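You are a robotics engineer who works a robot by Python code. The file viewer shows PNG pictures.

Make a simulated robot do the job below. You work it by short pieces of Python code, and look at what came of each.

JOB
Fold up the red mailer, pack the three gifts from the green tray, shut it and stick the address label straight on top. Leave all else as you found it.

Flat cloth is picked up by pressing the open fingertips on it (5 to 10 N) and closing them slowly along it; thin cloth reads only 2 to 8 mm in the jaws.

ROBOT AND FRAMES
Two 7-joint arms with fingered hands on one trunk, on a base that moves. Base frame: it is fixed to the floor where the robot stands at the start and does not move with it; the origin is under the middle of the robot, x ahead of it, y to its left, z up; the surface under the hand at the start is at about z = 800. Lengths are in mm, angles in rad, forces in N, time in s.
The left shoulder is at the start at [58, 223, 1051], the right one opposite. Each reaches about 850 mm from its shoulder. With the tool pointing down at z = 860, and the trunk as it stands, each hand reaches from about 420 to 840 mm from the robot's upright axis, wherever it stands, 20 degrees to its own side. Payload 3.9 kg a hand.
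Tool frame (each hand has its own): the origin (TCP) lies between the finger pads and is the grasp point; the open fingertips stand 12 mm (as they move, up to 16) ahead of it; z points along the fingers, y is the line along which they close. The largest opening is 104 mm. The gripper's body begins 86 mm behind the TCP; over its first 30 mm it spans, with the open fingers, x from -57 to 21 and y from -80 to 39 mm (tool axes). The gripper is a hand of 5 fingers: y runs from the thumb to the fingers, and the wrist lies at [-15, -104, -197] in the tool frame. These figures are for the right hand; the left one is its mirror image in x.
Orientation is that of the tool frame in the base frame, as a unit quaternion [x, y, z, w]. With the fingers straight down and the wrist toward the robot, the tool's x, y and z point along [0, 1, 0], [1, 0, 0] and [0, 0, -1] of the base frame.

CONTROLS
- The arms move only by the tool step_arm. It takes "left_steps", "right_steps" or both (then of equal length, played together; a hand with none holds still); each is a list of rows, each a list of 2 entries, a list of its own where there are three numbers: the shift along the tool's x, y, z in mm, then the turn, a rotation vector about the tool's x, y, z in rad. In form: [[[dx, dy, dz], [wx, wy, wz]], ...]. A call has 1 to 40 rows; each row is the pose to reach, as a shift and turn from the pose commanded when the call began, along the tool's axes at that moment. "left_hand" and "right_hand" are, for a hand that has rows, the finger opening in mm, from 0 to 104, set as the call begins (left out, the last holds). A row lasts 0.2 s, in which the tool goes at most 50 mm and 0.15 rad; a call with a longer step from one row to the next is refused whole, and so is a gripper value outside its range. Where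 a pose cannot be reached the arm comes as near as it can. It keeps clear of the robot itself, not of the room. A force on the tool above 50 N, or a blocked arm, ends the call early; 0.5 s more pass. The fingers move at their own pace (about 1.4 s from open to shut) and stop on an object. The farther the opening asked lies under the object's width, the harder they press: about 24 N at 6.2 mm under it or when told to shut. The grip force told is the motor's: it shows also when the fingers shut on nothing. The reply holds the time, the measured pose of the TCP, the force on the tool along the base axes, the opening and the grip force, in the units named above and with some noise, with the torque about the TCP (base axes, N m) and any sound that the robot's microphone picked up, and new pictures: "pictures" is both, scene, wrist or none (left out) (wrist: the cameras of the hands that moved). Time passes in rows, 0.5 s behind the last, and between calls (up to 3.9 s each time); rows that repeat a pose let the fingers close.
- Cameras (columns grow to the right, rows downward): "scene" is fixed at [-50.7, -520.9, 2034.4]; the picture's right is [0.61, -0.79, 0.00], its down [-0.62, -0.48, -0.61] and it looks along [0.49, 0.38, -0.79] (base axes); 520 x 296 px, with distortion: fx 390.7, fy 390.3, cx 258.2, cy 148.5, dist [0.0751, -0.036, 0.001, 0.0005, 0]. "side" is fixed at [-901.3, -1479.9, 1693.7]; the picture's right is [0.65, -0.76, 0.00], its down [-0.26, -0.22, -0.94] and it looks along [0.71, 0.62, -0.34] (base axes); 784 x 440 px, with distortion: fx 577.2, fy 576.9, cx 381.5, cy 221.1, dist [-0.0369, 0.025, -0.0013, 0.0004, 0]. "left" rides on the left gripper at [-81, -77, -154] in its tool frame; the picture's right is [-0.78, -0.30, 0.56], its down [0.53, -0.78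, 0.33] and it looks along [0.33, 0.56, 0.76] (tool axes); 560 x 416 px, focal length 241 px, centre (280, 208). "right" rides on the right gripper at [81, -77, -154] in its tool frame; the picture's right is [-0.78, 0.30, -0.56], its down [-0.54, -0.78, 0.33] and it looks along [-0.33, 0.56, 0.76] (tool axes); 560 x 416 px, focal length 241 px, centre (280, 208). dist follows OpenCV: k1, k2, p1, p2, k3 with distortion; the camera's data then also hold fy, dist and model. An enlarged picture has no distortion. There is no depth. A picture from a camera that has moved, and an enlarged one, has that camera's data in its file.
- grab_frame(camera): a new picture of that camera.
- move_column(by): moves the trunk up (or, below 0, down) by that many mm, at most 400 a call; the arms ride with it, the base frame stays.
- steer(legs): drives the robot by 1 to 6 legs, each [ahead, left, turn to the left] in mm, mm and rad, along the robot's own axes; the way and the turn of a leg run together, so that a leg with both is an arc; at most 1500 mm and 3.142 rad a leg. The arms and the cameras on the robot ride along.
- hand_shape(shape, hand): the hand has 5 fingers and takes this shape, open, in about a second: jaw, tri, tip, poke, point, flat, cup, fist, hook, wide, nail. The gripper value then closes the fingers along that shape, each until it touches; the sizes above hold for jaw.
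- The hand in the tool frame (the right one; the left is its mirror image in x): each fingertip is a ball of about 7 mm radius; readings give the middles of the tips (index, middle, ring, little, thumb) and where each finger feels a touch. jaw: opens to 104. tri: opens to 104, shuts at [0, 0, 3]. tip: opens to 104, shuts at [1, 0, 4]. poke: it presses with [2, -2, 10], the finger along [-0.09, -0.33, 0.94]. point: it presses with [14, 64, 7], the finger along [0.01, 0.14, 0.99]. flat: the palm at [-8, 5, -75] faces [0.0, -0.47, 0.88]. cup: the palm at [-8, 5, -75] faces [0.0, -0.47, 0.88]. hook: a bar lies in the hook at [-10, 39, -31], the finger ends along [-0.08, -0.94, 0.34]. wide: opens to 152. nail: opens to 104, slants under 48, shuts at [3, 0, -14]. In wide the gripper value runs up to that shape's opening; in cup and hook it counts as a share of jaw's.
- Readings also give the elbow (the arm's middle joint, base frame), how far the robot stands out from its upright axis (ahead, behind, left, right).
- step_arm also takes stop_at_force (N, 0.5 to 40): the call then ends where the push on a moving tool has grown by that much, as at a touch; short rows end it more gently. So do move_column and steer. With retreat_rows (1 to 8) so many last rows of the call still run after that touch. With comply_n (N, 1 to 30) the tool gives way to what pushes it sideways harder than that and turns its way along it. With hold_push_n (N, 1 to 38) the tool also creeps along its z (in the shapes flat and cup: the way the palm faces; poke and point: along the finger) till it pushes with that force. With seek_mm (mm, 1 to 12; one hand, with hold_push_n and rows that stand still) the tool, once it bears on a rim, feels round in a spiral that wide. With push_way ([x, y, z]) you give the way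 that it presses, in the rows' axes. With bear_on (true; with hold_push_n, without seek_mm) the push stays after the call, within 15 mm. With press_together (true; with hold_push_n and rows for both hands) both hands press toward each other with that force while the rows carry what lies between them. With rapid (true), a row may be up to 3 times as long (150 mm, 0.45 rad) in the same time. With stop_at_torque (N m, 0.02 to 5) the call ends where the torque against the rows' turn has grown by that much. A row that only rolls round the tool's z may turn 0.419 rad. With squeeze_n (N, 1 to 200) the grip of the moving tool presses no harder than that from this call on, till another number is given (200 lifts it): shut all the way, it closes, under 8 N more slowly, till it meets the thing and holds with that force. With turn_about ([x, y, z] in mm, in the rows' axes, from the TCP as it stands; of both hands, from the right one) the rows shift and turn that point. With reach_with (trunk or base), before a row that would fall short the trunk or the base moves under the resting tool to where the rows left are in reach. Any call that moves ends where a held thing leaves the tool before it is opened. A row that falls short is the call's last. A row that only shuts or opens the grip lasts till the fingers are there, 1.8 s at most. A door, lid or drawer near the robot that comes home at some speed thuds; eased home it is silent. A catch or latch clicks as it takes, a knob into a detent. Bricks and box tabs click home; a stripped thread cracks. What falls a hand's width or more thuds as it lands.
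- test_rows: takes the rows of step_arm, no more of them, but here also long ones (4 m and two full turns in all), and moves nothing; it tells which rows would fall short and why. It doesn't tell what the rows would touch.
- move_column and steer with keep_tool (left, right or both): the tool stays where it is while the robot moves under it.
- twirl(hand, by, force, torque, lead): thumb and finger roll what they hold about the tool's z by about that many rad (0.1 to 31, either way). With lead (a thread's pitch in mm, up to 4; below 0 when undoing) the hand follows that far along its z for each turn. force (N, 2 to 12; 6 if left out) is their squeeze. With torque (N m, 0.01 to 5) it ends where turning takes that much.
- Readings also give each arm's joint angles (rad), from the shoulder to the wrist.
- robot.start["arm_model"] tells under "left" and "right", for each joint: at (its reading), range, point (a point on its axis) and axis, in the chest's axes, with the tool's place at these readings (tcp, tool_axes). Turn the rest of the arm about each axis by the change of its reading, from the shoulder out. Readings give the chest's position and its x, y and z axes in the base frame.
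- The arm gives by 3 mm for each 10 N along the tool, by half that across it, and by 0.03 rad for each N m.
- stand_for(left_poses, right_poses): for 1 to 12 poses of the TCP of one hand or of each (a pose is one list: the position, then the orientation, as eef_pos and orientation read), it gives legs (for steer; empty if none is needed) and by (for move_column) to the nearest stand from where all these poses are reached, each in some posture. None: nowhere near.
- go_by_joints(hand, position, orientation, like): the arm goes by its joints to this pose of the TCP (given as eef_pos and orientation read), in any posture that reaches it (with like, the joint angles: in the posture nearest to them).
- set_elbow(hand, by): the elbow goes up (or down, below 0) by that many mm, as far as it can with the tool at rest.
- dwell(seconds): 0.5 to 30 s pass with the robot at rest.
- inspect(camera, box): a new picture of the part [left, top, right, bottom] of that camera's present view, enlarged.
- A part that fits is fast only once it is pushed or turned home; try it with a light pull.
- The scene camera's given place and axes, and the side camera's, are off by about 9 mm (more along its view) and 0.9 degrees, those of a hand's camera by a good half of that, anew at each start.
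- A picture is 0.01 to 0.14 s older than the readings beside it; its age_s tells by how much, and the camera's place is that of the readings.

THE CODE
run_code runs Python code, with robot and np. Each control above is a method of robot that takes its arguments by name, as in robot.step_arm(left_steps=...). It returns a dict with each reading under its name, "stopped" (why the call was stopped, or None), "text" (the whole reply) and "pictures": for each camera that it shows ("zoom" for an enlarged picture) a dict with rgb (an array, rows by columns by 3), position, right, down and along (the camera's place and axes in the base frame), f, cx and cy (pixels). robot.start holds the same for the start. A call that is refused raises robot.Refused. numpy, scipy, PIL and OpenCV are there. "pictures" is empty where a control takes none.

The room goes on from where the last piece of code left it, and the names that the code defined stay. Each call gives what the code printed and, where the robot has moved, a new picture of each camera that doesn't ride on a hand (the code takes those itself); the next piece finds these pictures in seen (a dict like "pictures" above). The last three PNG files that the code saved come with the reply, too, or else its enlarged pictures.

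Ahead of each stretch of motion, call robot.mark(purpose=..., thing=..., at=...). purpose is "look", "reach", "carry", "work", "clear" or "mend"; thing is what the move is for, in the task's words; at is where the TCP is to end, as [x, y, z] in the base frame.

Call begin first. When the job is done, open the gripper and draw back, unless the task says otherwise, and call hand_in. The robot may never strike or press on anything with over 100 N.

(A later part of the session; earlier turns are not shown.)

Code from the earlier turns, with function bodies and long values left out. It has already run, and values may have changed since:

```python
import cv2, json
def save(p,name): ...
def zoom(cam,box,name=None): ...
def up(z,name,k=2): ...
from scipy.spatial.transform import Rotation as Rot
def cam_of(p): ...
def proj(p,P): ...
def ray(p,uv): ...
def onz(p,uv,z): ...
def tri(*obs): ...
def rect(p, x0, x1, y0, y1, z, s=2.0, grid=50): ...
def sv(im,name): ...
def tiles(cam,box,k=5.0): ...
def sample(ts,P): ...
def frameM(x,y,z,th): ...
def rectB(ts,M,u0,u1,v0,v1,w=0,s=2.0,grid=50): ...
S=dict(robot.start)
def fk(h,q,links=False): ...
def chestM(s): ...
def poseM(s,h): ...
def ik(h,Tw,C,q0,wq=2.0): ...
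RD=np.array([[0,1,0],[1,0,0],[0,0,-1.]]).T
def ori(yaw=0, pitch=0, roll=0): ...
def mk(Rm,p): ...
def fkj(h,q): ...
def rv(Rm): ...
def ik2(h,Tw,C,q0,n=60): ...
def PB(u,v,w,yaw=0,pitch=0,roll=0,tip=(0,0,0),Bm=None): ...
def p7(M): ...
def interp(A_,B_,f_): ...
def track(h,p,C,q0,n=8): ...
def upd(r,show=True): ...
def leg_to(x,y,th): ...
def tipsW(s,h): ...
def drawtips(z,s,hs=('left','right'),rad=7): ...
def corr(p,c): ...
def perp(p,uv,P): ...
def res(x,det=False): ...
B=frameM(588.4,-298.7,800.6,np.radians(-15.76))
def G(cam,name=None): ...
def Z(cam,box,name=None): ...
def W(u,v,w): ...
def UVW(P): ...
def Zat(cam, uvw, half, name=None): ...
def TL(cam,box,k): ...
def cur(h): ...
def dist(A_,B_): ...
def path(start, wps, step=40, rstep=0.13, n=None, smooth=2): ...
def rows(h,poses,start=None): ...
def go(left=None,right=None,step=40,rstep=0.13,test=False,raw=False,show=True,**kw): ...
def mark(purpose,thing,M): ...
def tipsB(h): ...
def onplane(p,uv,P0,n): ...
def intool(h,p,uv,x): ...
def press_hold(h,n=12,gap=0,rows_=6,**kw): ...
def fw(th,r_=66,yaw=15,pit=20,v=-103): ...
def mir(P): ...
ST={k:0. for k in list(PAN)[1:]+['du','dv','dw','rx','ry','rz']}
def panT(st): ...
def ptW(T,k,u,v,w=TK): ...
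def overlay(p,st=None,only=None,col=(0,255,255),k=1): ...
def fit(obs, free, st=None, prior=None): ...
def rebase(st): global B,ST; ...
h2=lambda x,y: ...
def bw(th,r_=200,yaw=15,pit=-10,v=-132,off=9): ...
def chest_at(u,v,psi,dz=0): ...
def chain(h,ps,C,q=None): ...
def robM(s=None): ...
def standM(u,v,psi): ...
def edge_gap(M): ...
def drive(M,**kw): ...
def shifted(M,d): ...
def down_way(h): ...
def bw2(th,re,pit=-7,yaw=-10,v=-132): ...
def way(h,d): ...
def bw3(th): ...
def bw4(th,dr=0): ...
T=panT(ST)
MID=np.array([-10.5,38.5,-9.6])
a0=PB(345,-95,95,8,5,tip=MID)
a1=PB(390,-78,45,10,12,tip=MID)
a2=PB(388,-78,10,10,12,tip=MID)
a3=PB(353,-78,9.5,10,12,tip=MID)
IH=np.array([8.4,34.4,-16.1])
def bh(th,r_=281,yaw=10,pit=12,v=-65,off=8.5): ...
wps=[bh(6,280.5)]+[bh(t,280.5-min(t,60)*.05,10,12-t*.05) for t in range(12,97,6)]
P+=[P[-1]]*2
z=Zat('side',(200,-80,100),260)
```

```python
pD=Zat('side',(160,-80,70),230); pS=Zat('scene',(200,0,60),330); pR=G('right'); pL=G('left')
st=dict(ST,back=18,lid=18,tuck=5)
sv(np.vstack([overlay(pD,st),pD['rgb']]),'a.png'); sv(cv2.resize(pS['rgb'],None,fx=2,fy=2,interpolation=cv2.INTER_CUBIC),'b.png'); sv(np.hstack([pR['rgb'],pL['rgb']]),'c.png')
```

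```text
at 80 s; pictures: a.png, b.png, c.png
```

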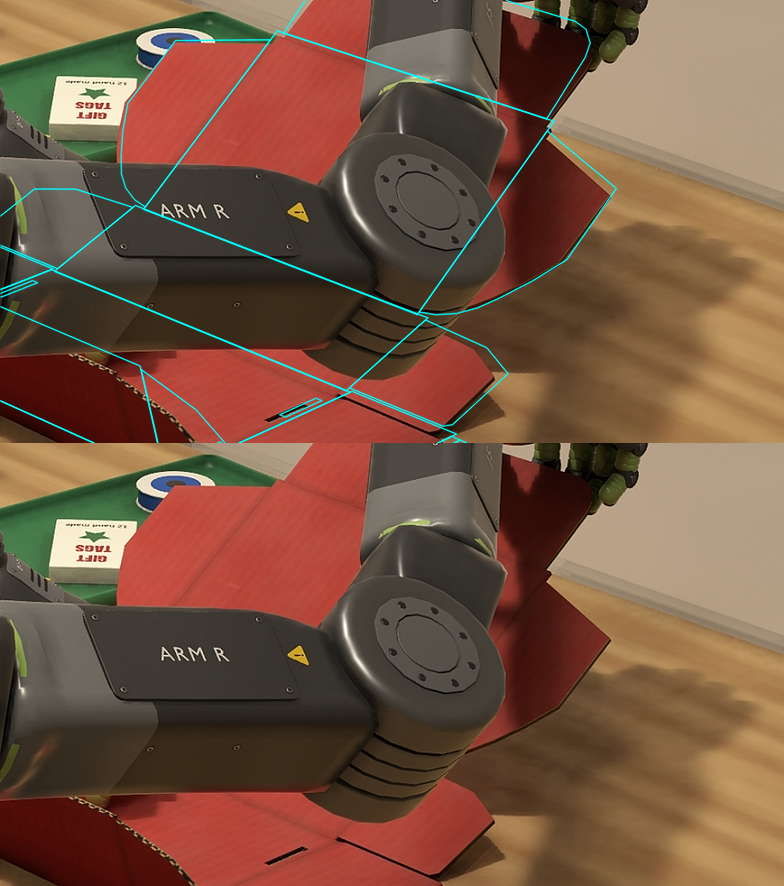

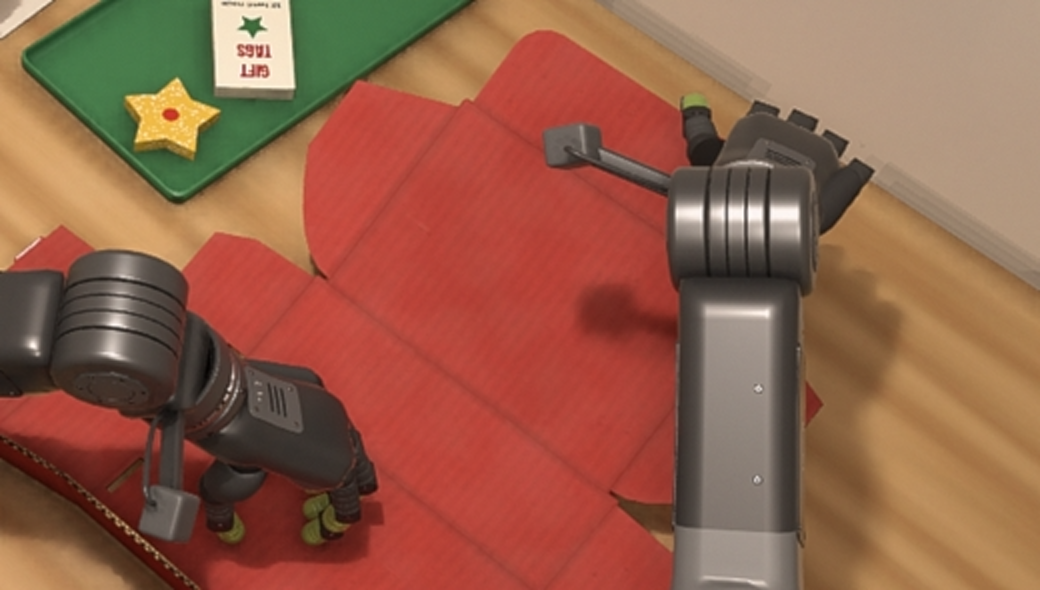

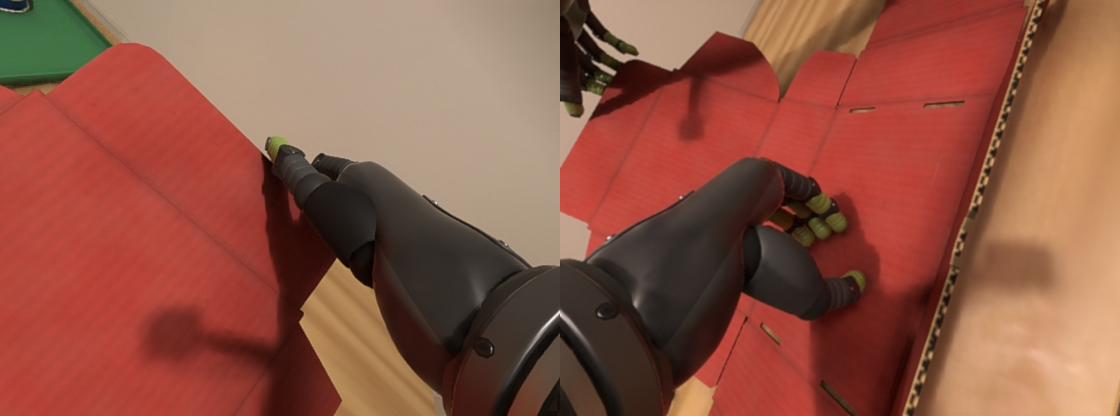

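```python
obs=[(pL,(302,110),'base',(40.5,-114.3)),(pL,(385,105),'base',(-40.5,-114.3)),(pL,(210,334),'base',(40.5,114.3)),(pL,(275,397),'base',(-40.5,114.3)),
(pD,(287,412),'base',(40.5,-114.3)),(pD,(494,378),'earBR',(133.7,-189.9)),(pD,(611,195),'flapR',(271.6,-175.5)),(pD,(551,129),'lid',(301.7,-110)),(pD,(278,40),'lid',(301.7,110)),
(pS,h2(467,100),'lid',(301.7,110)),(pS,h2(358,80),'flapL',(271.6,175.5)),(pS,h2(823,405),'flapR',(271.6,-175.5)),(pS,h2(215,233),'earBL',(133.7,189.9)),(pS,h2(62,226),'rollL',(70.8,275.3)),
(pR,(38,90),'lid',(301.7,110)),(pR,(304,316),'lid',(301.7,-110)),(pR,(220,112),'tuck',(369,50),(369,-50)),(pS,h2(640,72),'tuck',(369,50),(369,-50))]
st=fit(obs,['du','dv','rz','back','lid','tuck','flapL','flapR'],st); rebase(st)
T=panT(ST); print(UVW(ptW(T,'tuck',369,-65,0)),tipsB('right')[0])
```

```text
{'du': -9.1, 'dv': 2.4, 'rz': -1.5, 'back': 20.9, 'lid': 12.5, 'tuck': 5.2, 'flapL': 2.0, 'flapR': 1.3} res [-0.  -1.6 -1.3 -1.6 -0.5 -2.2  1.  -0.7 -1.5  0.4 -1.  -0.5 -1.3  0.6
 -0.7  0.4  0.1 -2.4 -0.1 -1.   0.5 -0.5  0.1  0.5  0.8 -1.4  0.  -1.1
  0.9 -0.6 -0.2 -1.9 -0.6  7.4]
B [ 599.4 -297.1  800.6] -7.34
[325.45623548 -65.         151.88599363] [323.1 -55.4 136.6]
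at 80 s; pictures: none, as the robot has not moved
```

```python
c=tipsB('right')[0]; print(np.degrees(np.arctan2(c[2]-1.5,c[0]-76.3)))
wps=[bh(t,r_,11,12-t*.05,-57) for t,r_ in((35,277),(42,273),(50,270),(58,268),(66,266),(74,265),(82,265),(90,265),(98,265))]
P=path(cur('right'),wps,25); P+=[P[-1]]*2
mark('work','red mailer back wall and lid',P[-1])
r=go(right=P,raw=True,stop_at_force=None) if False else go(right=P,raw=True); print(tipsB('right')[0])
pD=Zat('side',(80,-60,130),300); pS=Zat('scene',(60,0,130),380); pL=G('left'); pR=G('right')
st=dict(ST,back=85,lid=16,tuck=5)
sv(np.vstack([overlay(pD,st),pD['rgb']]),'a.png'); sv(overlay(pS,st,k=2),'b.png'); sv(np.hstack([pR['rgb'],overlay(pL,st)]),'c.png')
```

```text
28.69659667244469
t 83.7 stopped: None
  l uvw [-8.4 21.5 13.9] F [-4.4  2.6 21. ] w 39.6 g 1.0 q [1.22, 0.11, -1.08, 1.67, 0.88, -1.37, 0.27]
  r uvw [ 19.3 -74.9 249.1] F [ 2.2 -5.   4.7] w 40.2 g 0.0 q [1.78, 0.94, -0.94, 2.15, 1.2, -1.81, 1.09]
  > left_touch: [[-10.3, 23.7, 11.5], -, -, -, [-4.7, -33.4, 12.0]]
  > right_touch: [[9.2, 32.4, -16.3], -, -, -, [59.4, 45.9, -34.3]]
  > right joints allow a turn about the tool's z of: [2.269, -3.665]
  > stops so far: 1, the hardest at 50 N
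[ 49.5 -60.3 270.4]
at 84 s; pictures: scene, side, a.png, b.png, c.png
```

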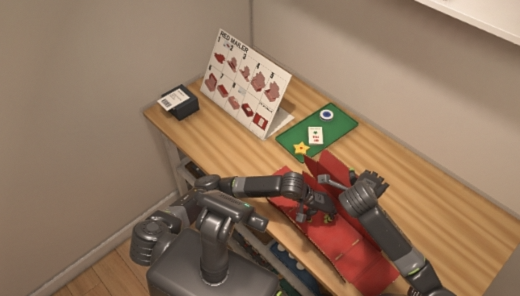

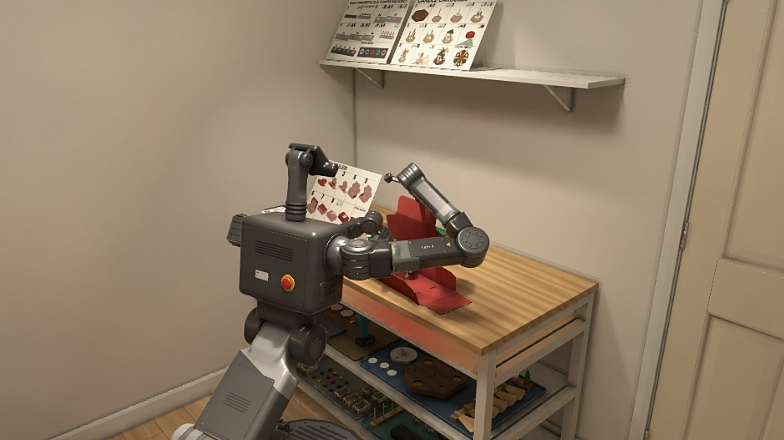

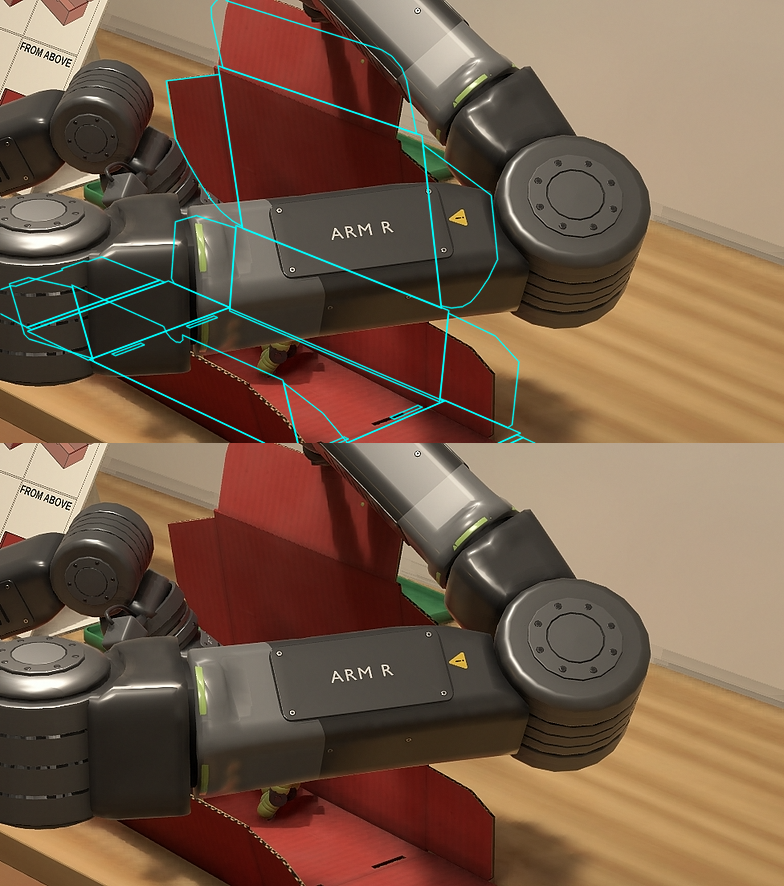

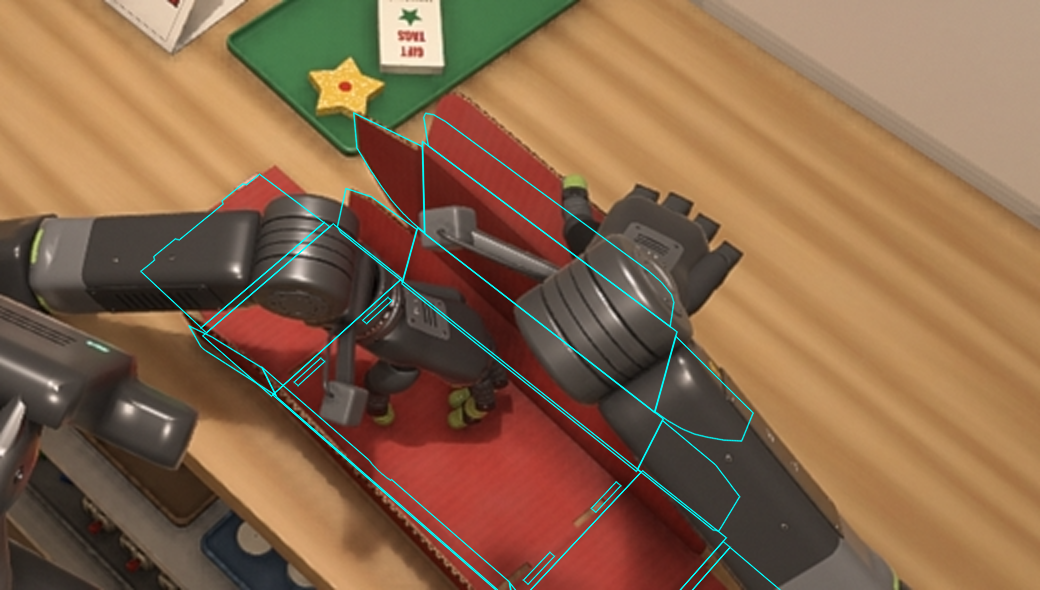

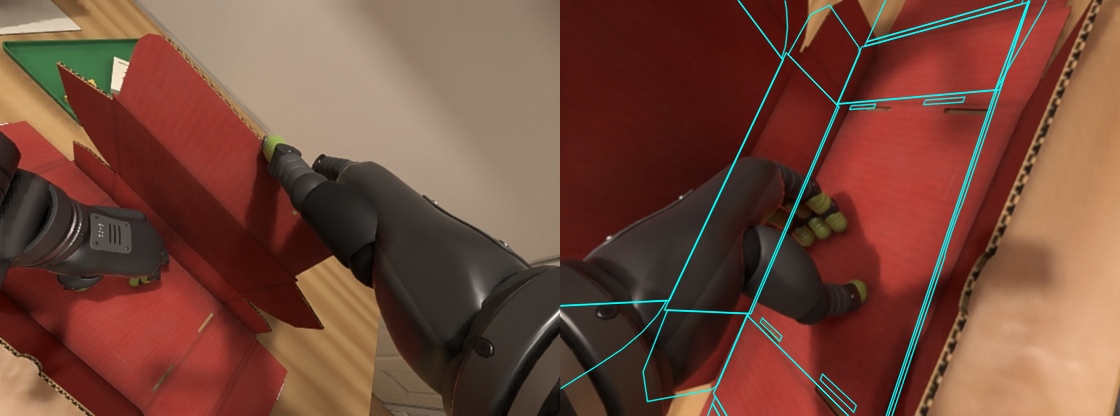

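```python
obs=[(pL,(316,109),'base',(40.5,-114.3)),(pL,(406,112),'base',(-40.5,-114.3)),(pR,(205,323),'base',(40.5,-114.3)),(pR,(163,377),'base',(-40.5,-114.3)),
(pD,(386,419),'base',(40.5,-114.3)),(pD,(495,372),'earBR',(133.7,-189.9)),(pD,(168,80),'flapL',(271.6,175.5)),(pD,(214,65),'lid',(301.7,110)),
(pS,h2(355,115),'flapL',(271.6,175.5)),(pS,h2(275,166),'rollL',(70.8,275.3)),(pS,h2(348,192),'earBL',(133.7,189.9)),
(pR,(59,65),'flapL',(271.6,175.5)),(pR,(322,329),'flapR',(271.6,-175.5)),(pR,(220,91),'tuck',(369,50),(369,-50)),(pS,h2(520,138),'tuck',(369,50),(369,-50))]
st=fit(obs,['du','dv','rz','back','lid','tuck'],dict(st,tuck=-20)); rebase(st)
T=panT(ST); print(UVW(ptW(T,'tuck',369,-65,0)),tipsB('right'),tipsB('left'))
sv(np.hstack([overlay(pR),overlay(pL)]),'a.png')
```

```text
{'du': -9.6, 'dv': 4.3, 'rz': -5.2, 'back': 89.9, 'lid': 10.7, 'tuck': -25.3} res [ 1.9 -2.7  0.  -2.6  1.3 -1.5  0.2  0.6  0.3 -0.  -2.4  1.6 -0.8  0.
 -0.6  1.  -0.1 -2.  -1.  -0.   2.  -2.8 -1.1 -2.4  1.7 -0.4  0.5 -0.3]
B [ 590.4 -291.6  800.6] -12.54
[ 67.41032673 -65.         289.06402686] [[  64.7  -59.   270.4]
 [  72.5  -75.5  264.7]
 [  72.   -94.9  267.8]
 [  66.4 -117.   280.7]
 [  56.5  -14.2  297.6]] [[ 15.3  -2.5  10.4]
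 [ 27.1   9.6  11.3]
 [ 36.9  21.9  13.6]
 [ 49.8  33.3  26. ]
 [-24.2  34.   11.1]]
at 84 s; pictures: a.png
```

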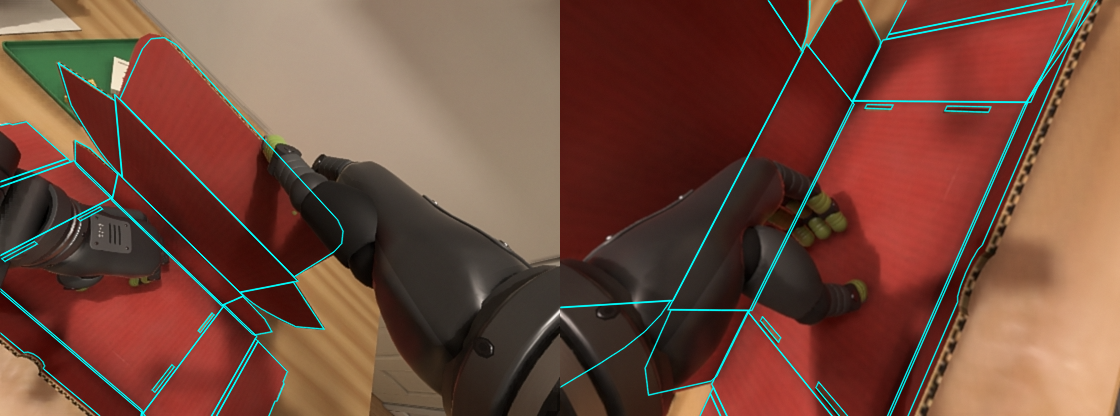

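```python
def ypr(M):
    Rm=B[:3,:3].T@M[:3,:3]@RD.T; a=Rot.from_matrix(Rm).as_euler('ZXY',degrees=True); return np.round([a[0],-a[2],a[1]],1)
print(ypr(cur('right')))
g=PB(64,-59,277,14,4,10,tip=IH)
mark('mend','red mailer lid',g)
r=go(right=[g],step=6); r=upd(robot.dwell(seconds=6)); print(tipsB('right'))
pR=G('right'); pD=Zat('side',(80,-60,130),300); sv(overlay(pR),'a.png'); sv(overlay(pD),'b.png')
```

```text
[17.8  8.3  1.3]
t 85.3 stopped: None
  l uvw [ 1.  19.4 13.8] F [-2.6  3.7 19.4] w 34.4 g 2.5 q [1.21, 0.11, -1.08, 1.66, 0.87, -1.35, 0.26]
  r uvw [ 31.6 -72.6 250.6] F [ 1.4 -5.  -6.3] w 39.1 g 0.0 q [1.78, 0.96, -0.94, 2.09, 1.3, -1.79, 1.19]
  > left_touch: [[-8.2, 17.3, 11.1], [6.0, 19.8, 10.4], -, -, [-4.3, -18.2, 10.5]]
  > right_touch: [[11.8, 24.8, -15.2], -, -, -, [55.7, 47.1, -31.9]]
  > right joints allow a turn about the tool's z of: [2.269, -3.665]
  > stops so far: 1, the hardest at 50 N
t 91.4 stopped: None
  l uvw [ 2.3 18.4 13.6] F [ 0.3  1.5 20.2] w 36.2 g 0.8 q [1.21, 0.11, -1.09, 1.66, 0.87, -1.35, 0.26]
  r uvw [ 32.5 -70.  254.9] F [0.  0.7 0.9] w 40.0 g 0.0 q [1.79, 0.95, -0.94, 2.09, 1.3, -1.8, 1.21]
  > left_touch: [[-8.7, 23.5, 11.1], [8.3, 24.4, 11.2], -, -, [-3.8, -22.6, 11.6]]
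  > right_touch: [[9.3, 27.7, -15.4], -, -, -, -]
  > stops so far: 1, the hardest at 50 N
[[  63.   -57.7  273.2]
 [  70.7  -73.6  265.4]
 [  68.9  -93.2  266.7]
 [  63.  -116.   278.2]
 [  69.   -19.9  306.5]]
at 91 s; pictures: scene, side, a.png, b.png
```

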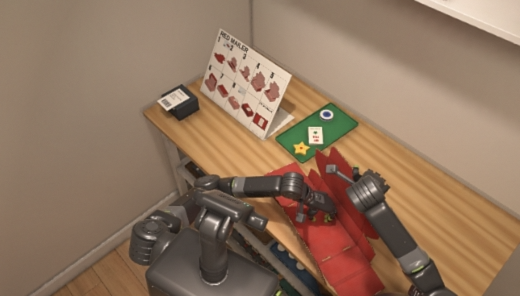

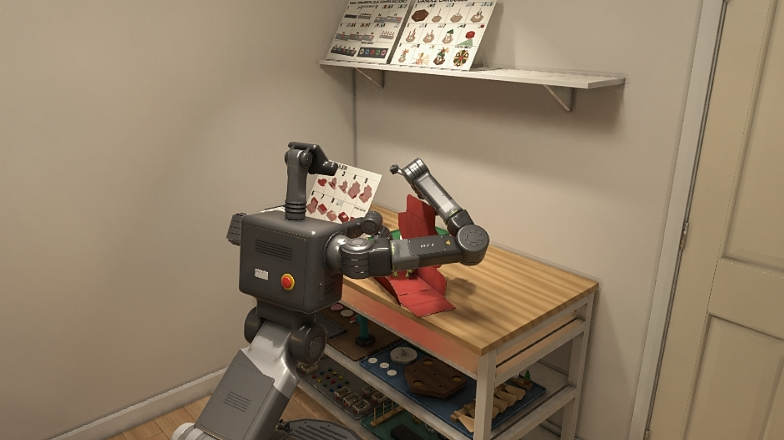

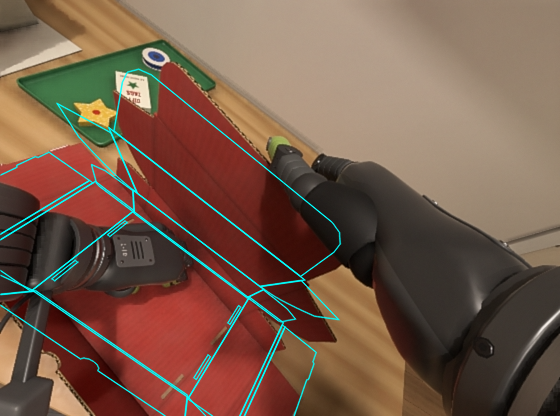

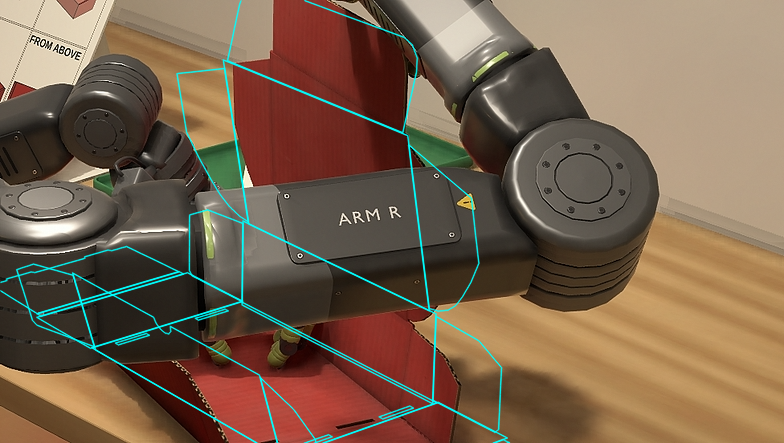

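```python
pS=Zat('scene',(30,0,80),450); pL=G('left'); pD=Zat('side',(30,-60,110),380)
sv(cv2.resize(pS['rgb'],None,fx=2,fy=2,interpolation=cv2.INTER_CUBIC),'b.png'); sv(np.hstack([pR['rgb'],pL['rgb']]),'c.png'); save(pD,'a.png')
```

```text
at 91 s; pictures: b.png, c.png, a.png
```

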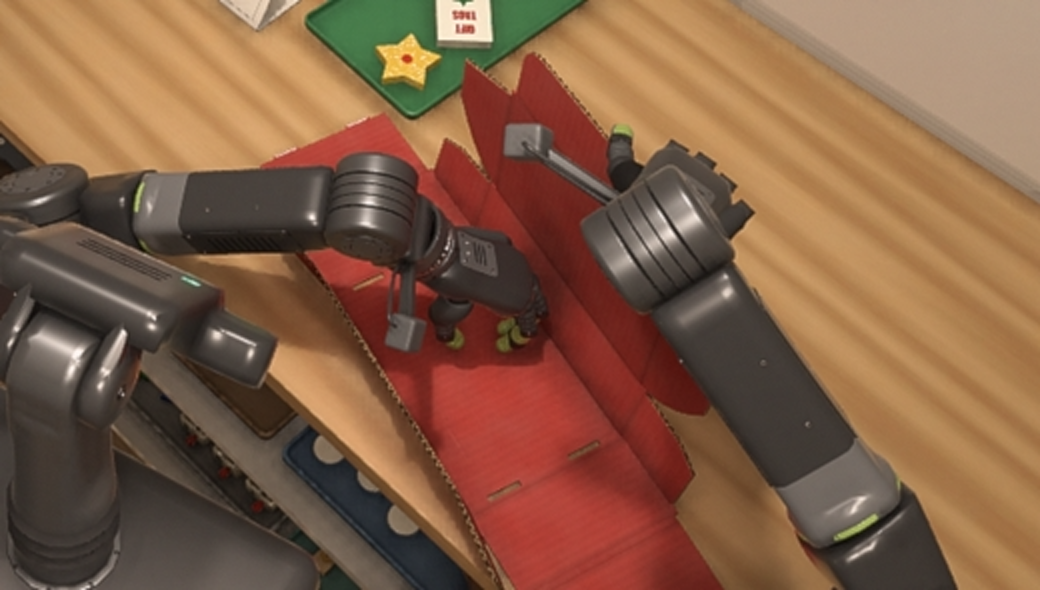

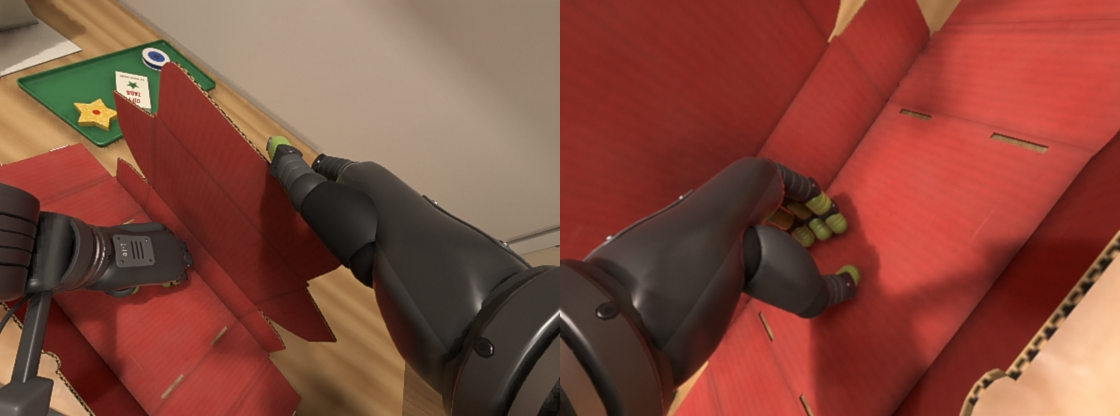

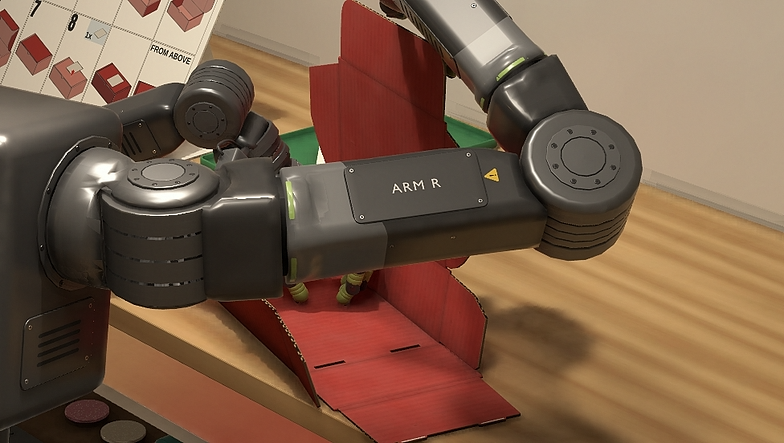

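```python
obs=[(pL,(355,114),'base',(40.5,-114.3)),(pL,(459,143),'base',(-40.5,-114.3)),(pL,(207,326),'base',(40.5,114.3)),(pR,(218,337),'base',(40.5,-114.3)),(pR,(172,386),'base',(-40.5,-114.3)),
(pD,(405,349),'base',(40.5,-114.3)),(pD,(330,364),'base',(-40.5,-114.3)),(pD,(521,414),'rollR',(70.8,-275.3)),(pD,(487,316),'earBR',(133.7,-189.9)),(pD,(309,67),'flapL',(271.6,175.5)),
(pS,h2(584,450),'base',(40.5,-114.3)),(pS,h2(505,491),'base',(-40.5,-114.3)),(pS,h2(368,283),'base',(-40.5,114.3)),(pS,h2(386,113),'rollL',(70.8,275.3)),(pS,h2(468,60),'flapL',(271.6,175.5)),(pS,h2(445,139),'earBL',(133.7,189.9)),
(pR,(114,92),'flapL',(271.6,175.5)),(pR,(335,341),'flapR',(271.6,-175.5)),(pR,(220,108),'tuck',(369,50),(369,-50)),(pS,h2(580,106),'tuck',(369,50),(369,-50))]
st=fit(obs,['du','dv','rz','back','lid','tuck'],dict(ST,rz=-12,tuck=-10)); rebase(st)
def edge_in(P): return -edge_gap(mk(np.eye(3),P))
print('base corners inside the table edge',[round(edge_in(W(u,v,0))) for u,v in((-76,120),(-76,-120),(76,-120),(0,-275),(-72,-275))])
print(tipsB('right')[0],tipsB('left'),ypr(cur('right')),ypr(cur('left')))
```

```text
{'du': -13.7, 'dv': 9.4, 'rz': -11.9, 'back': 80.5, 'lid': 11.6, 'tuck': -3.4} res [ 0.3 -1.7 -0.4 -2.6 -0.4 -2.2  0.1 -2.1 -0.4  0.8 -0.5 -0.7 -0.6  0.4
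 -0.9 -0.2 -0.6  2.3  0.8 -0.7 -0.2  0.4 -0.7  0.5  0.2 -1.2 -2.1  0.6
 -1.  -0.7  0.9 -1.2 -0.8 -0.8  0.5 -0.1  1.9 -1.5]
B [ 579.1 -279.5  800.6] -24.43
base corners inside the table edge [96, 29, 175, 58, -11]
[ 88.8 -49.9 273.2] [[31.5 -2.7 11.1]
 [41.2 11.7 10.9]
 [49.3 24.3 13.8]
 [59.4 38.2 26.3]
 [-4.2 21.2 11.2]] [24.3  2.5  8.8] [-25.4   0.5   0.2]
at 91 s; pictures: none, as the robot has not moved
```

```python
def bh(th,r_=275,yaw=22,pit=5,v=-50,off=8.5,roll=9):
    t=np.radians(th); p=np.array([76.3,1.5])+r_*np.array([np.cos(t),np.sin(t)])+off*np.array([np.sin(t),-np.cos(t)])
    return PB(p[0],v,p[1],yaw,pit,roll,tip=IH)
wps=[bh(t,274+(88-t)*.06,22,3+(88-t)*.2) for t in(82,75,68,61,54,47,41)]
P=path(cur('right'),wps,28); P+=[P[-1]]
go(right=P,raw=True,test=True)
mark('clear','red mailer lid',P[-1])
r=go(right=P,raw=True); print(tipsB('right')[0])
pD=Zat('side',(100,-60,110),330); pS=Zat('scene',(100,0,100),420); pR=G('right')
st=dict(ST,back=45,lid=5,tuck=-5)
sv(np.vstack([overlay(pD,st),pD['rgb']]),'a.png'); sv(overlay(pS,st,k=2),'b.png'); sv(np.hstack([pR['rgb'],overlay(pR,st)]),'c.png')
```

```text
test: every row is in reach
right fingertips at the last pose, as now bent (base frame): [[822.0, -445.0, 977.0], [827.0, -463.0, 971.0], [819.0, -481.0, 970.0], [805.0, -501.0, 980.0], [833.0, -410.0, 1012.0]]
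t 94.0 stopped: None
  l uvw [14.  12.  13.7] F [-0.1  0.3 19.9] w 36.8 g 0.9 q [1.23, 0.11, -1.08, 1.67, 0.87, -1.36, 0.27]
  r uvw [265.7 -66.7 153. ] F [-0.2 -0.2 -0.2] w 40.0 g 0.1 q [1.54, 1.0, -1.07, 1.66, 0.94, -1.22, 0.89]
  > left_touch: [[-8.6, 22.8, 10.7], [7.5, 24.1, 10.1], -, -, [-4.0, -23.5, 11.4]]
  > right joints allow a turn about the tool's z of: [2.269, -2.094]
  > stops so far: 1, the hardest at 50 N
[290.6 -51.5 176.6]
at 94 s; pictures: scene, side, a.png, b.png, c.png
```

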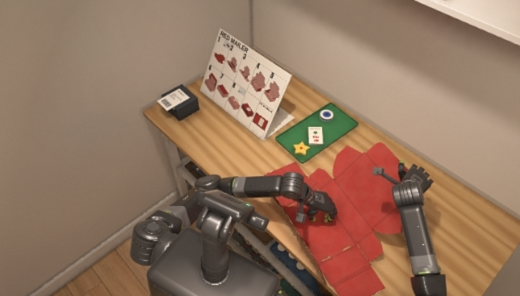

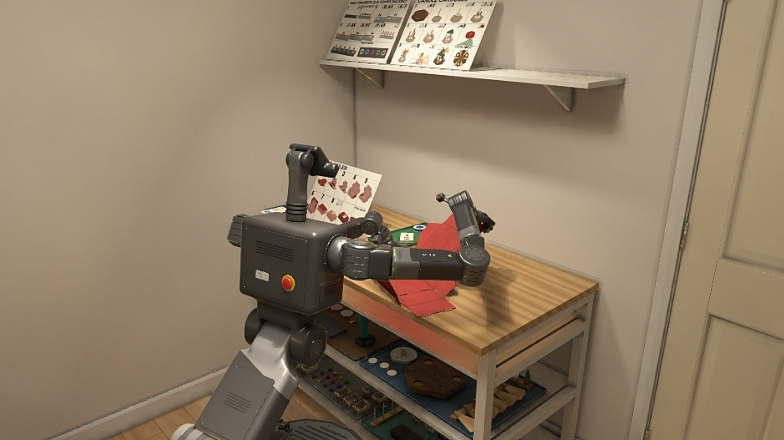

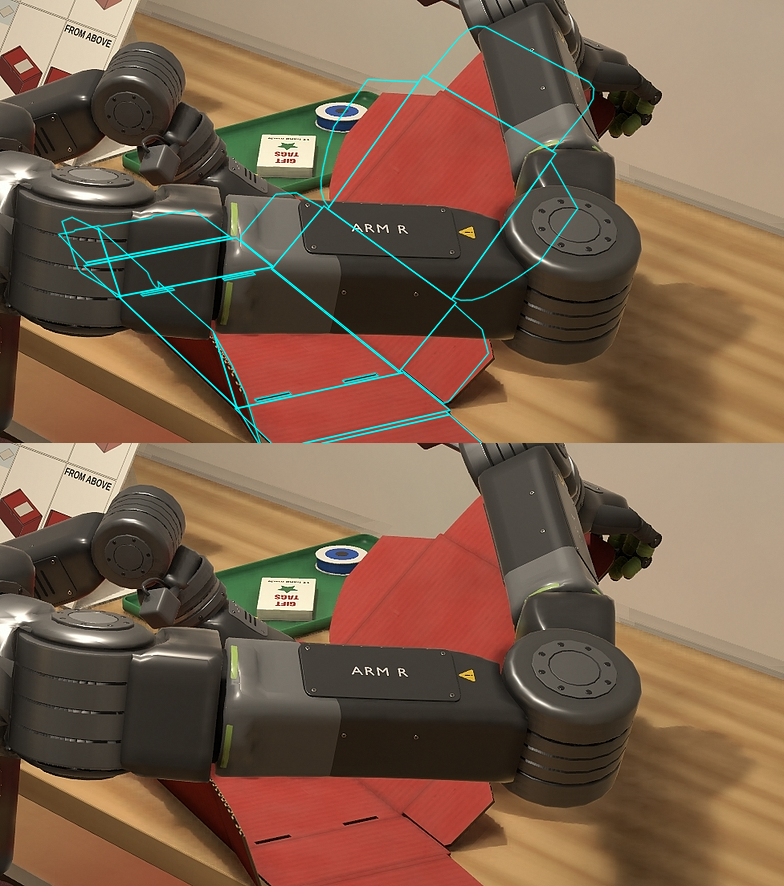

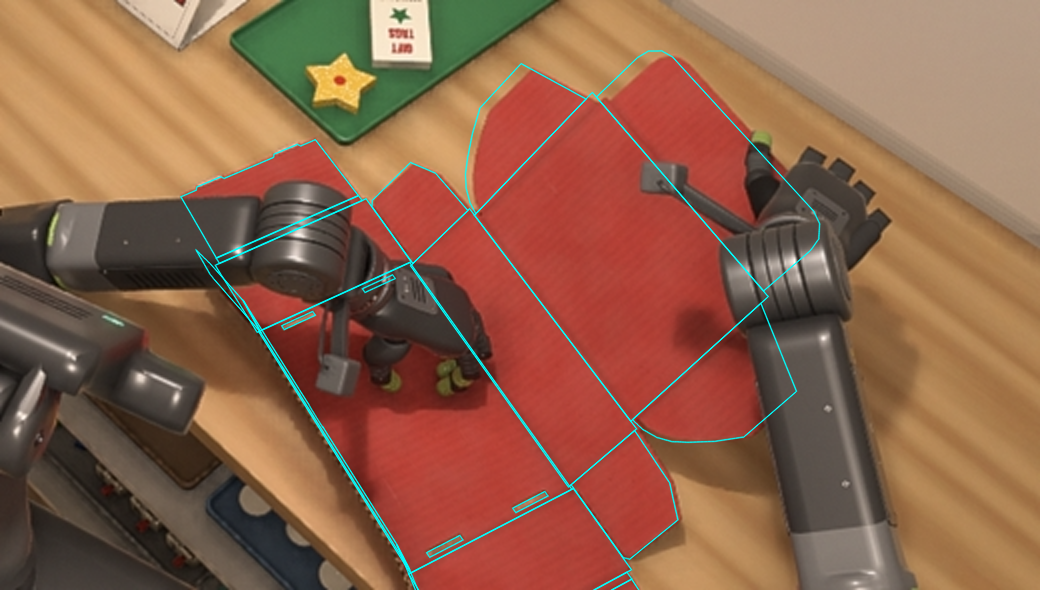

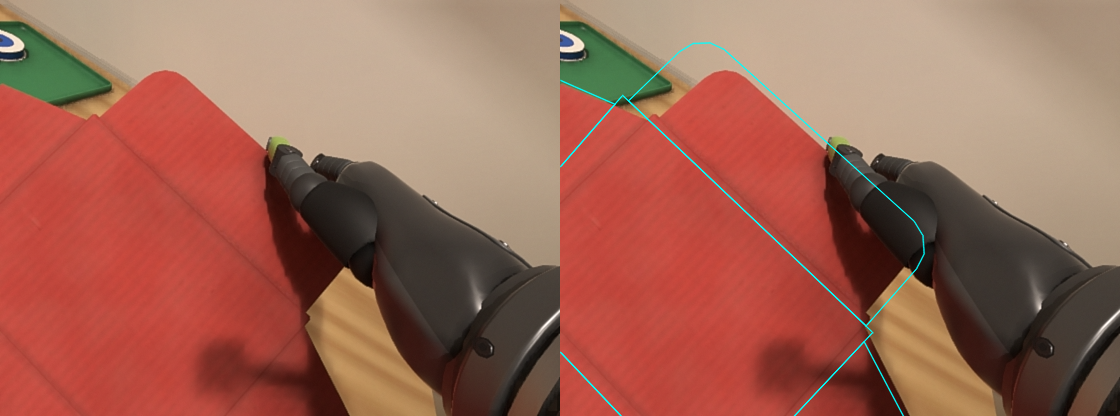

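```python
obs=[(pD,(360,378),'base',(40.5,-114.3)),(pD,(272,396),'base',(-40.5,-114.3)),(pD,(494,359),'earBR',(133.7,-189.9)),(pD,(380,93),'flapL',(271.6,175.5)),(pD,(442,91),'lid',(301.7,110)),
(pS,h2(530,502),'base',(40.5,-114.3)),(pS,h2(445,546),'base',(-40.5,-114.3)),(pS,h2(298,321),'base',(-40.5,114.3)),(pS,h2(316,140),'rollL',(70.8,275.3)),(pS,h2(530,69),'flapL',(271.6,175.5)),
(pR,(94,115),'lid',(301.7,110)),(pR,(309,322),'lid',(301.7,-110)),(pR,(220,108),'tuck',(369,50),(369,-50))]
st=fit(obs,['du','dv','rz','back','lid','tuck'],st); rebase(st)
St=standM(-575,0,0); print(St[:2,3],edge_gap(St),leg_to(St[0,3],St[1,3],np.arctan2(St[1,0],St[0,0])))
hl=PB(0,238,22,-25,0,tip=(0,0,11))
C=chest_at(-575,0,0)
arc=[bh(t,275,y_,p_,roll=ro) for t,y_,p_,ro in((42,22,13,9),(60,20,10,9),(90,18,3,9),(120,15,-3,6),(140,12,-8,3),(160,10,-12,0))]
print(chain('right',arc,C),chain('left',[hl],C))
l0=shifted(cur('left'),(0,15,22)); l1=PB(5,150,35,-25,0,tip=(0,0,11))
go(left=[l0,l1,hl],test=True)
```

```text
{'du': -0.5, 'dv': -1.0, 'rz': -0.1, 'back': 36.6, 'lid': 8.2, 'tuck': 10.3} res [-0.3  0.2  0.2  0.7 -0.4  0.2  1.8 -0.3 -2.6 -0.3 -0.1  0.8 -0.6  0.9
  0.3 -0.1 -0.3  0.   3.   0.3 -1.1 -0.5 -0.2 -1.8  0.4]
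B [ 578.3 -280.2  800.6] -24.55
[ 55.27242318 -41.275429  ] 417.06031790159426 [-75.94835178105359, 180.94041608434847, -0.5865391334576021]
[(40, np.float64(0.4)), (0, np.float64(0.6)), (0, np.float64(1.3)), (0, np.float64(1.9)), (0, np.float64(2.1)), (0, np.float64(2.3))] [(0, np.float64(1.7))]
test: every row is in reach
left fingertips at the last pose, as now bent (base frame): [[686.0, -82.0, 820.0], [700.0, -72.0, 820.0], [714.0, -63.0, 823.0], [728.0, -55.0, 835.0], [662.0, -44.0, 821.0]]
at 94 s; pictures: scene, side
```

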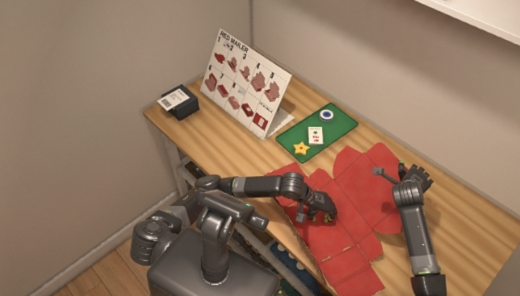

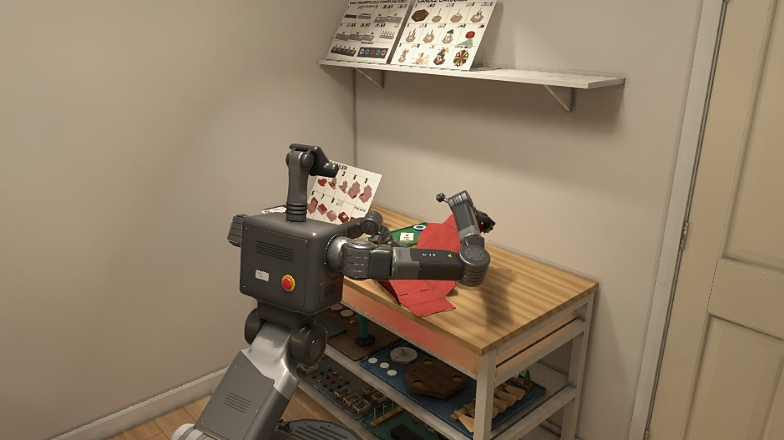

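```python
for u,v,psi in((-560,0,10),(-570,-30,14),(-580,-60,16),(-560,-60,10),(-590,-100,16)):
    C=chest_at(u,v,psi); St=standM(u,v,psi); print((u,v,psi),round(edge_gap(St)),np.round(leg_to(St[0,3],St[1,3],np.arctan2(St[1,0],St[0,0])),2),[(a,float(b)) for a,b in chain('right',[cur('right')]+arc,C)],[(a,float(b)) for a,b in chain('left',[hl],C)])
```

```text
(-560, 0, 10) 403 [-45.43 179.9   -0.41] [(0, 0.5), (0, 0.6), (0, 1.1), (0, 1.6), (0, 2.1), (0, 2.3), (7, 2.5)] [(0, 1.6)]
(-570, -30, 14) 421 [-60.4  157.45  -0.34] [(0, 0.6), (0, 0.7), (0, 1.1), (0, 1.6), (0, 2.1), (0, 2.3), (0, 2.5)] [(0, 1.5)]
(-580, -60, 16) 439 [-79.33 135.2   -0.31] [(0, 0.5), (0, 0.6), (0, 1.0), (0, 1.5), (0, 2.0), (0, 2.3), (0, 2.4)] [(0, 1.4)]
(-560, -60, 10) 420 [-67.87 123.8   -0.41] [(0, 0.4), (0, 0.5), (0, 1.0), (0, 1.5), (0, 2.0), (0, 2.2), (0, 2.4)] [(0, 1.6)]
(-590, -100, 16) 460 [-105.29  102.96   -0.31] [(73, 0.2), (1, 0.1), (36, 0.1), (106, 0.1), (191, 0.1), (240, 0.1), (274, 0.1)] [(0, 1.3)]
at 94 s; pictures: none, as the robot has not moved
```

```python
St=standM(-563,-30,14)
mark('reach','red mailer left side panel',hl)
r=go(left=[l0,l1,hl],left_hand=100)
r=drive(St,keep_tool='both'); print(tipsB('left'),tipsB('right')[0])
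pL=G('left'); pR=G('right'); sv(np.hstack([overlay(pL),overlay(pR)]),'a.png')
```

```text
t 95.9 stopped: None
  l uvw [ -1.9 239.7  22.4] F [-1.1 -0.1 -0.2] w 96.1 g 0.0 q [1.25, 0.46, -0.88, 1.48, 1.21, -1.32, -0.24]
  r uvw [266.6 -64.6 153.2] F [-0.5 -0.   0.2] w 40.0 g 0.0 q [1.54, 1.0, -1.07, 1.66, 0.94, -1.21, 0.89]
  > left joints allow a turn about the tool's z of: [1.396, -3.142]
  > stops so far: 1, the hardest at 50 N
t 99.9 stopped: None
  l uvw [ -1.9 239.6  22. ] F [ 0.3 -0.3  0.4] w 96.1 g 0.2 q [1.22, 0.54, -0.85, 1.54, 1.04, -1.32, 0.06]
  r uvw [267.4 -63.4 153.7] F [-0.4 -0.1 -0.6] w 40.0 g 0.1 q [1.69, 0.41, -1.05, 0.69, 1.2, -0.97, 0.13]
  > stops so far: 1, the hardest at 50 N
[[ 45.7 211.1  17.1]
 [ 54.8 225.2  17.2]
 [ 62.1 240.5  20.6]
 [ 64.6 255.   39.2]
 [-54.9 264.2  20.6]] [293.3 -48.  177.8]
at 100 s; pictures: scene, side, a.png
```

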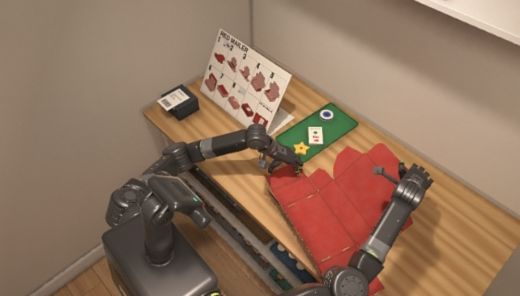

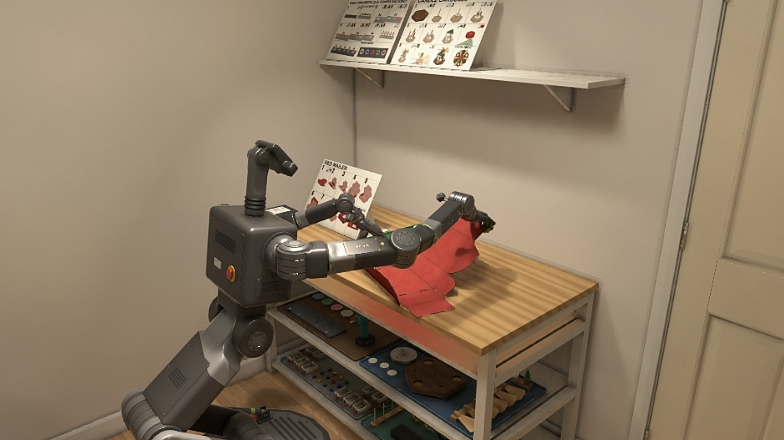

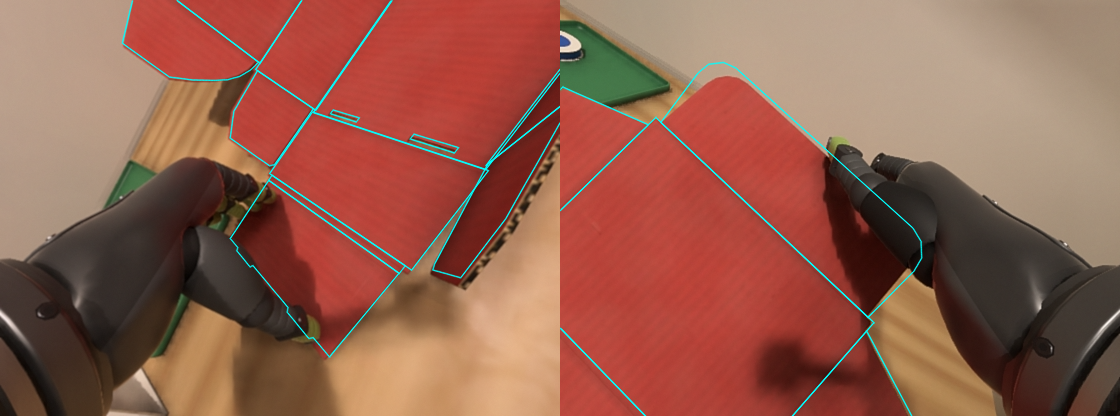

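```python
ST['tuck']=-5
g=PB(-2,239,6,-25,1.2,tip=(0,0,11))
mark('work','red mailer left side panel',g)
r=go(left=[g]*5,raw=True,hold_push_n=20,bear_on=True); print(tipsB('left'))
def yp(t): return dict(yaw=np.interp(t,[42,160],[22,10]),pit=np.interp(t,[42,90,160],[13,3,-14]),roll=np.interp(t,[42,110,160],[9,9,3]))
wps=[bh(t,np.interp(t,[42,60,160],[276,274,274]),**yp(t)) for t in range(48,121,6)]
P=path(cur('right'),wps,28); P+=[P[-1]]
go(right=P,raw=True,test=True)
mark('work','red mailer back wall and lid',P[-1])
r=go(right=P,raw=True); print(tipsB('right')[0])
st=dict(ST,back=110,lid=12,tuck=0)
pD=Zat('side',(0,-60,110),330); pL=G('left'); pR=G('right')
sv(np.vstack([overlay(pD,st),pD['rgb']]),'a.png'); sv(np.hstack([overlay(pL,st),overlay(pR,st)]),'c.png')
```

```text
t 101.4 stopped: None
  l uvw [ -0.4 237.7  12.3] F [-1.6  0.4 19.2] w 94.3 g 0.1 q [1.18, 0.55, -0.84, 1.56, 1.02, -1.25, 0.05]
  r uvw [267.1 -63.9 154.2] F [-0.2 -0.7 -0.2] w 40.0 g 0.1 q [1.69, 0.41, -1.05, 0.68, 1.2, -0.97, 0.12]
  > left_touch: [-, [8.5, 57.9, 11.8], -, -, [-2.3, -63.1, 7.3]]
  > left joints allow a turn about the tool's z of: [1.571, -1.571]
  > stops so far: 1, the hardest at 50 N
[[ 47.3 209.3  10. ]
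 [ 54.6 223.2  11.2]
 [ 63.6 238.6  13.9]
 [ 66.5 253.3  33. ]
 [-54.4 263.4   9.3]]
test: every row is in reach
right fingertips at the last pose, as now bent (base frame): [[508.0, -304.0, 1043.0], [507.0, -321.0, 1035.0], [498.0, -338.0, 1037.0], [486.0, -357.0, 1050.0], [530.0, -270.0, 1073.0]]
t 105.9 stopped: None
  l uvw [ -2.  237.2  12.8] F [-3.8  1.1 19.4] w 94.7 g 0.0 q [1.18, 0.55, -0.84, 1.55, 1.02, -1.25, 0.04]
  r uvw [-86.4 -65.3 227.9] F [ 0.9 -0.1  0.2] w 40.0 g 0.0 q [1.78, 0.8, -0.99, 2.08, 1.38, -1.79, 1.22]
  > left_touch: [-, [8.5, 59.1, 10.8], -, -, [-1.7, -62.4, 6.9]]
  > right_touch: [[12.0, 28.4, -10.1], -, -, -, -]
  > right joints allow a turn about the tool's z of: [2.443, -3.491]
  > stops so far: 1, the hardest at 50 N
[-55.  -50.7 243.1]
at 106 s; pictures: scene, side, a.png, c.png
```

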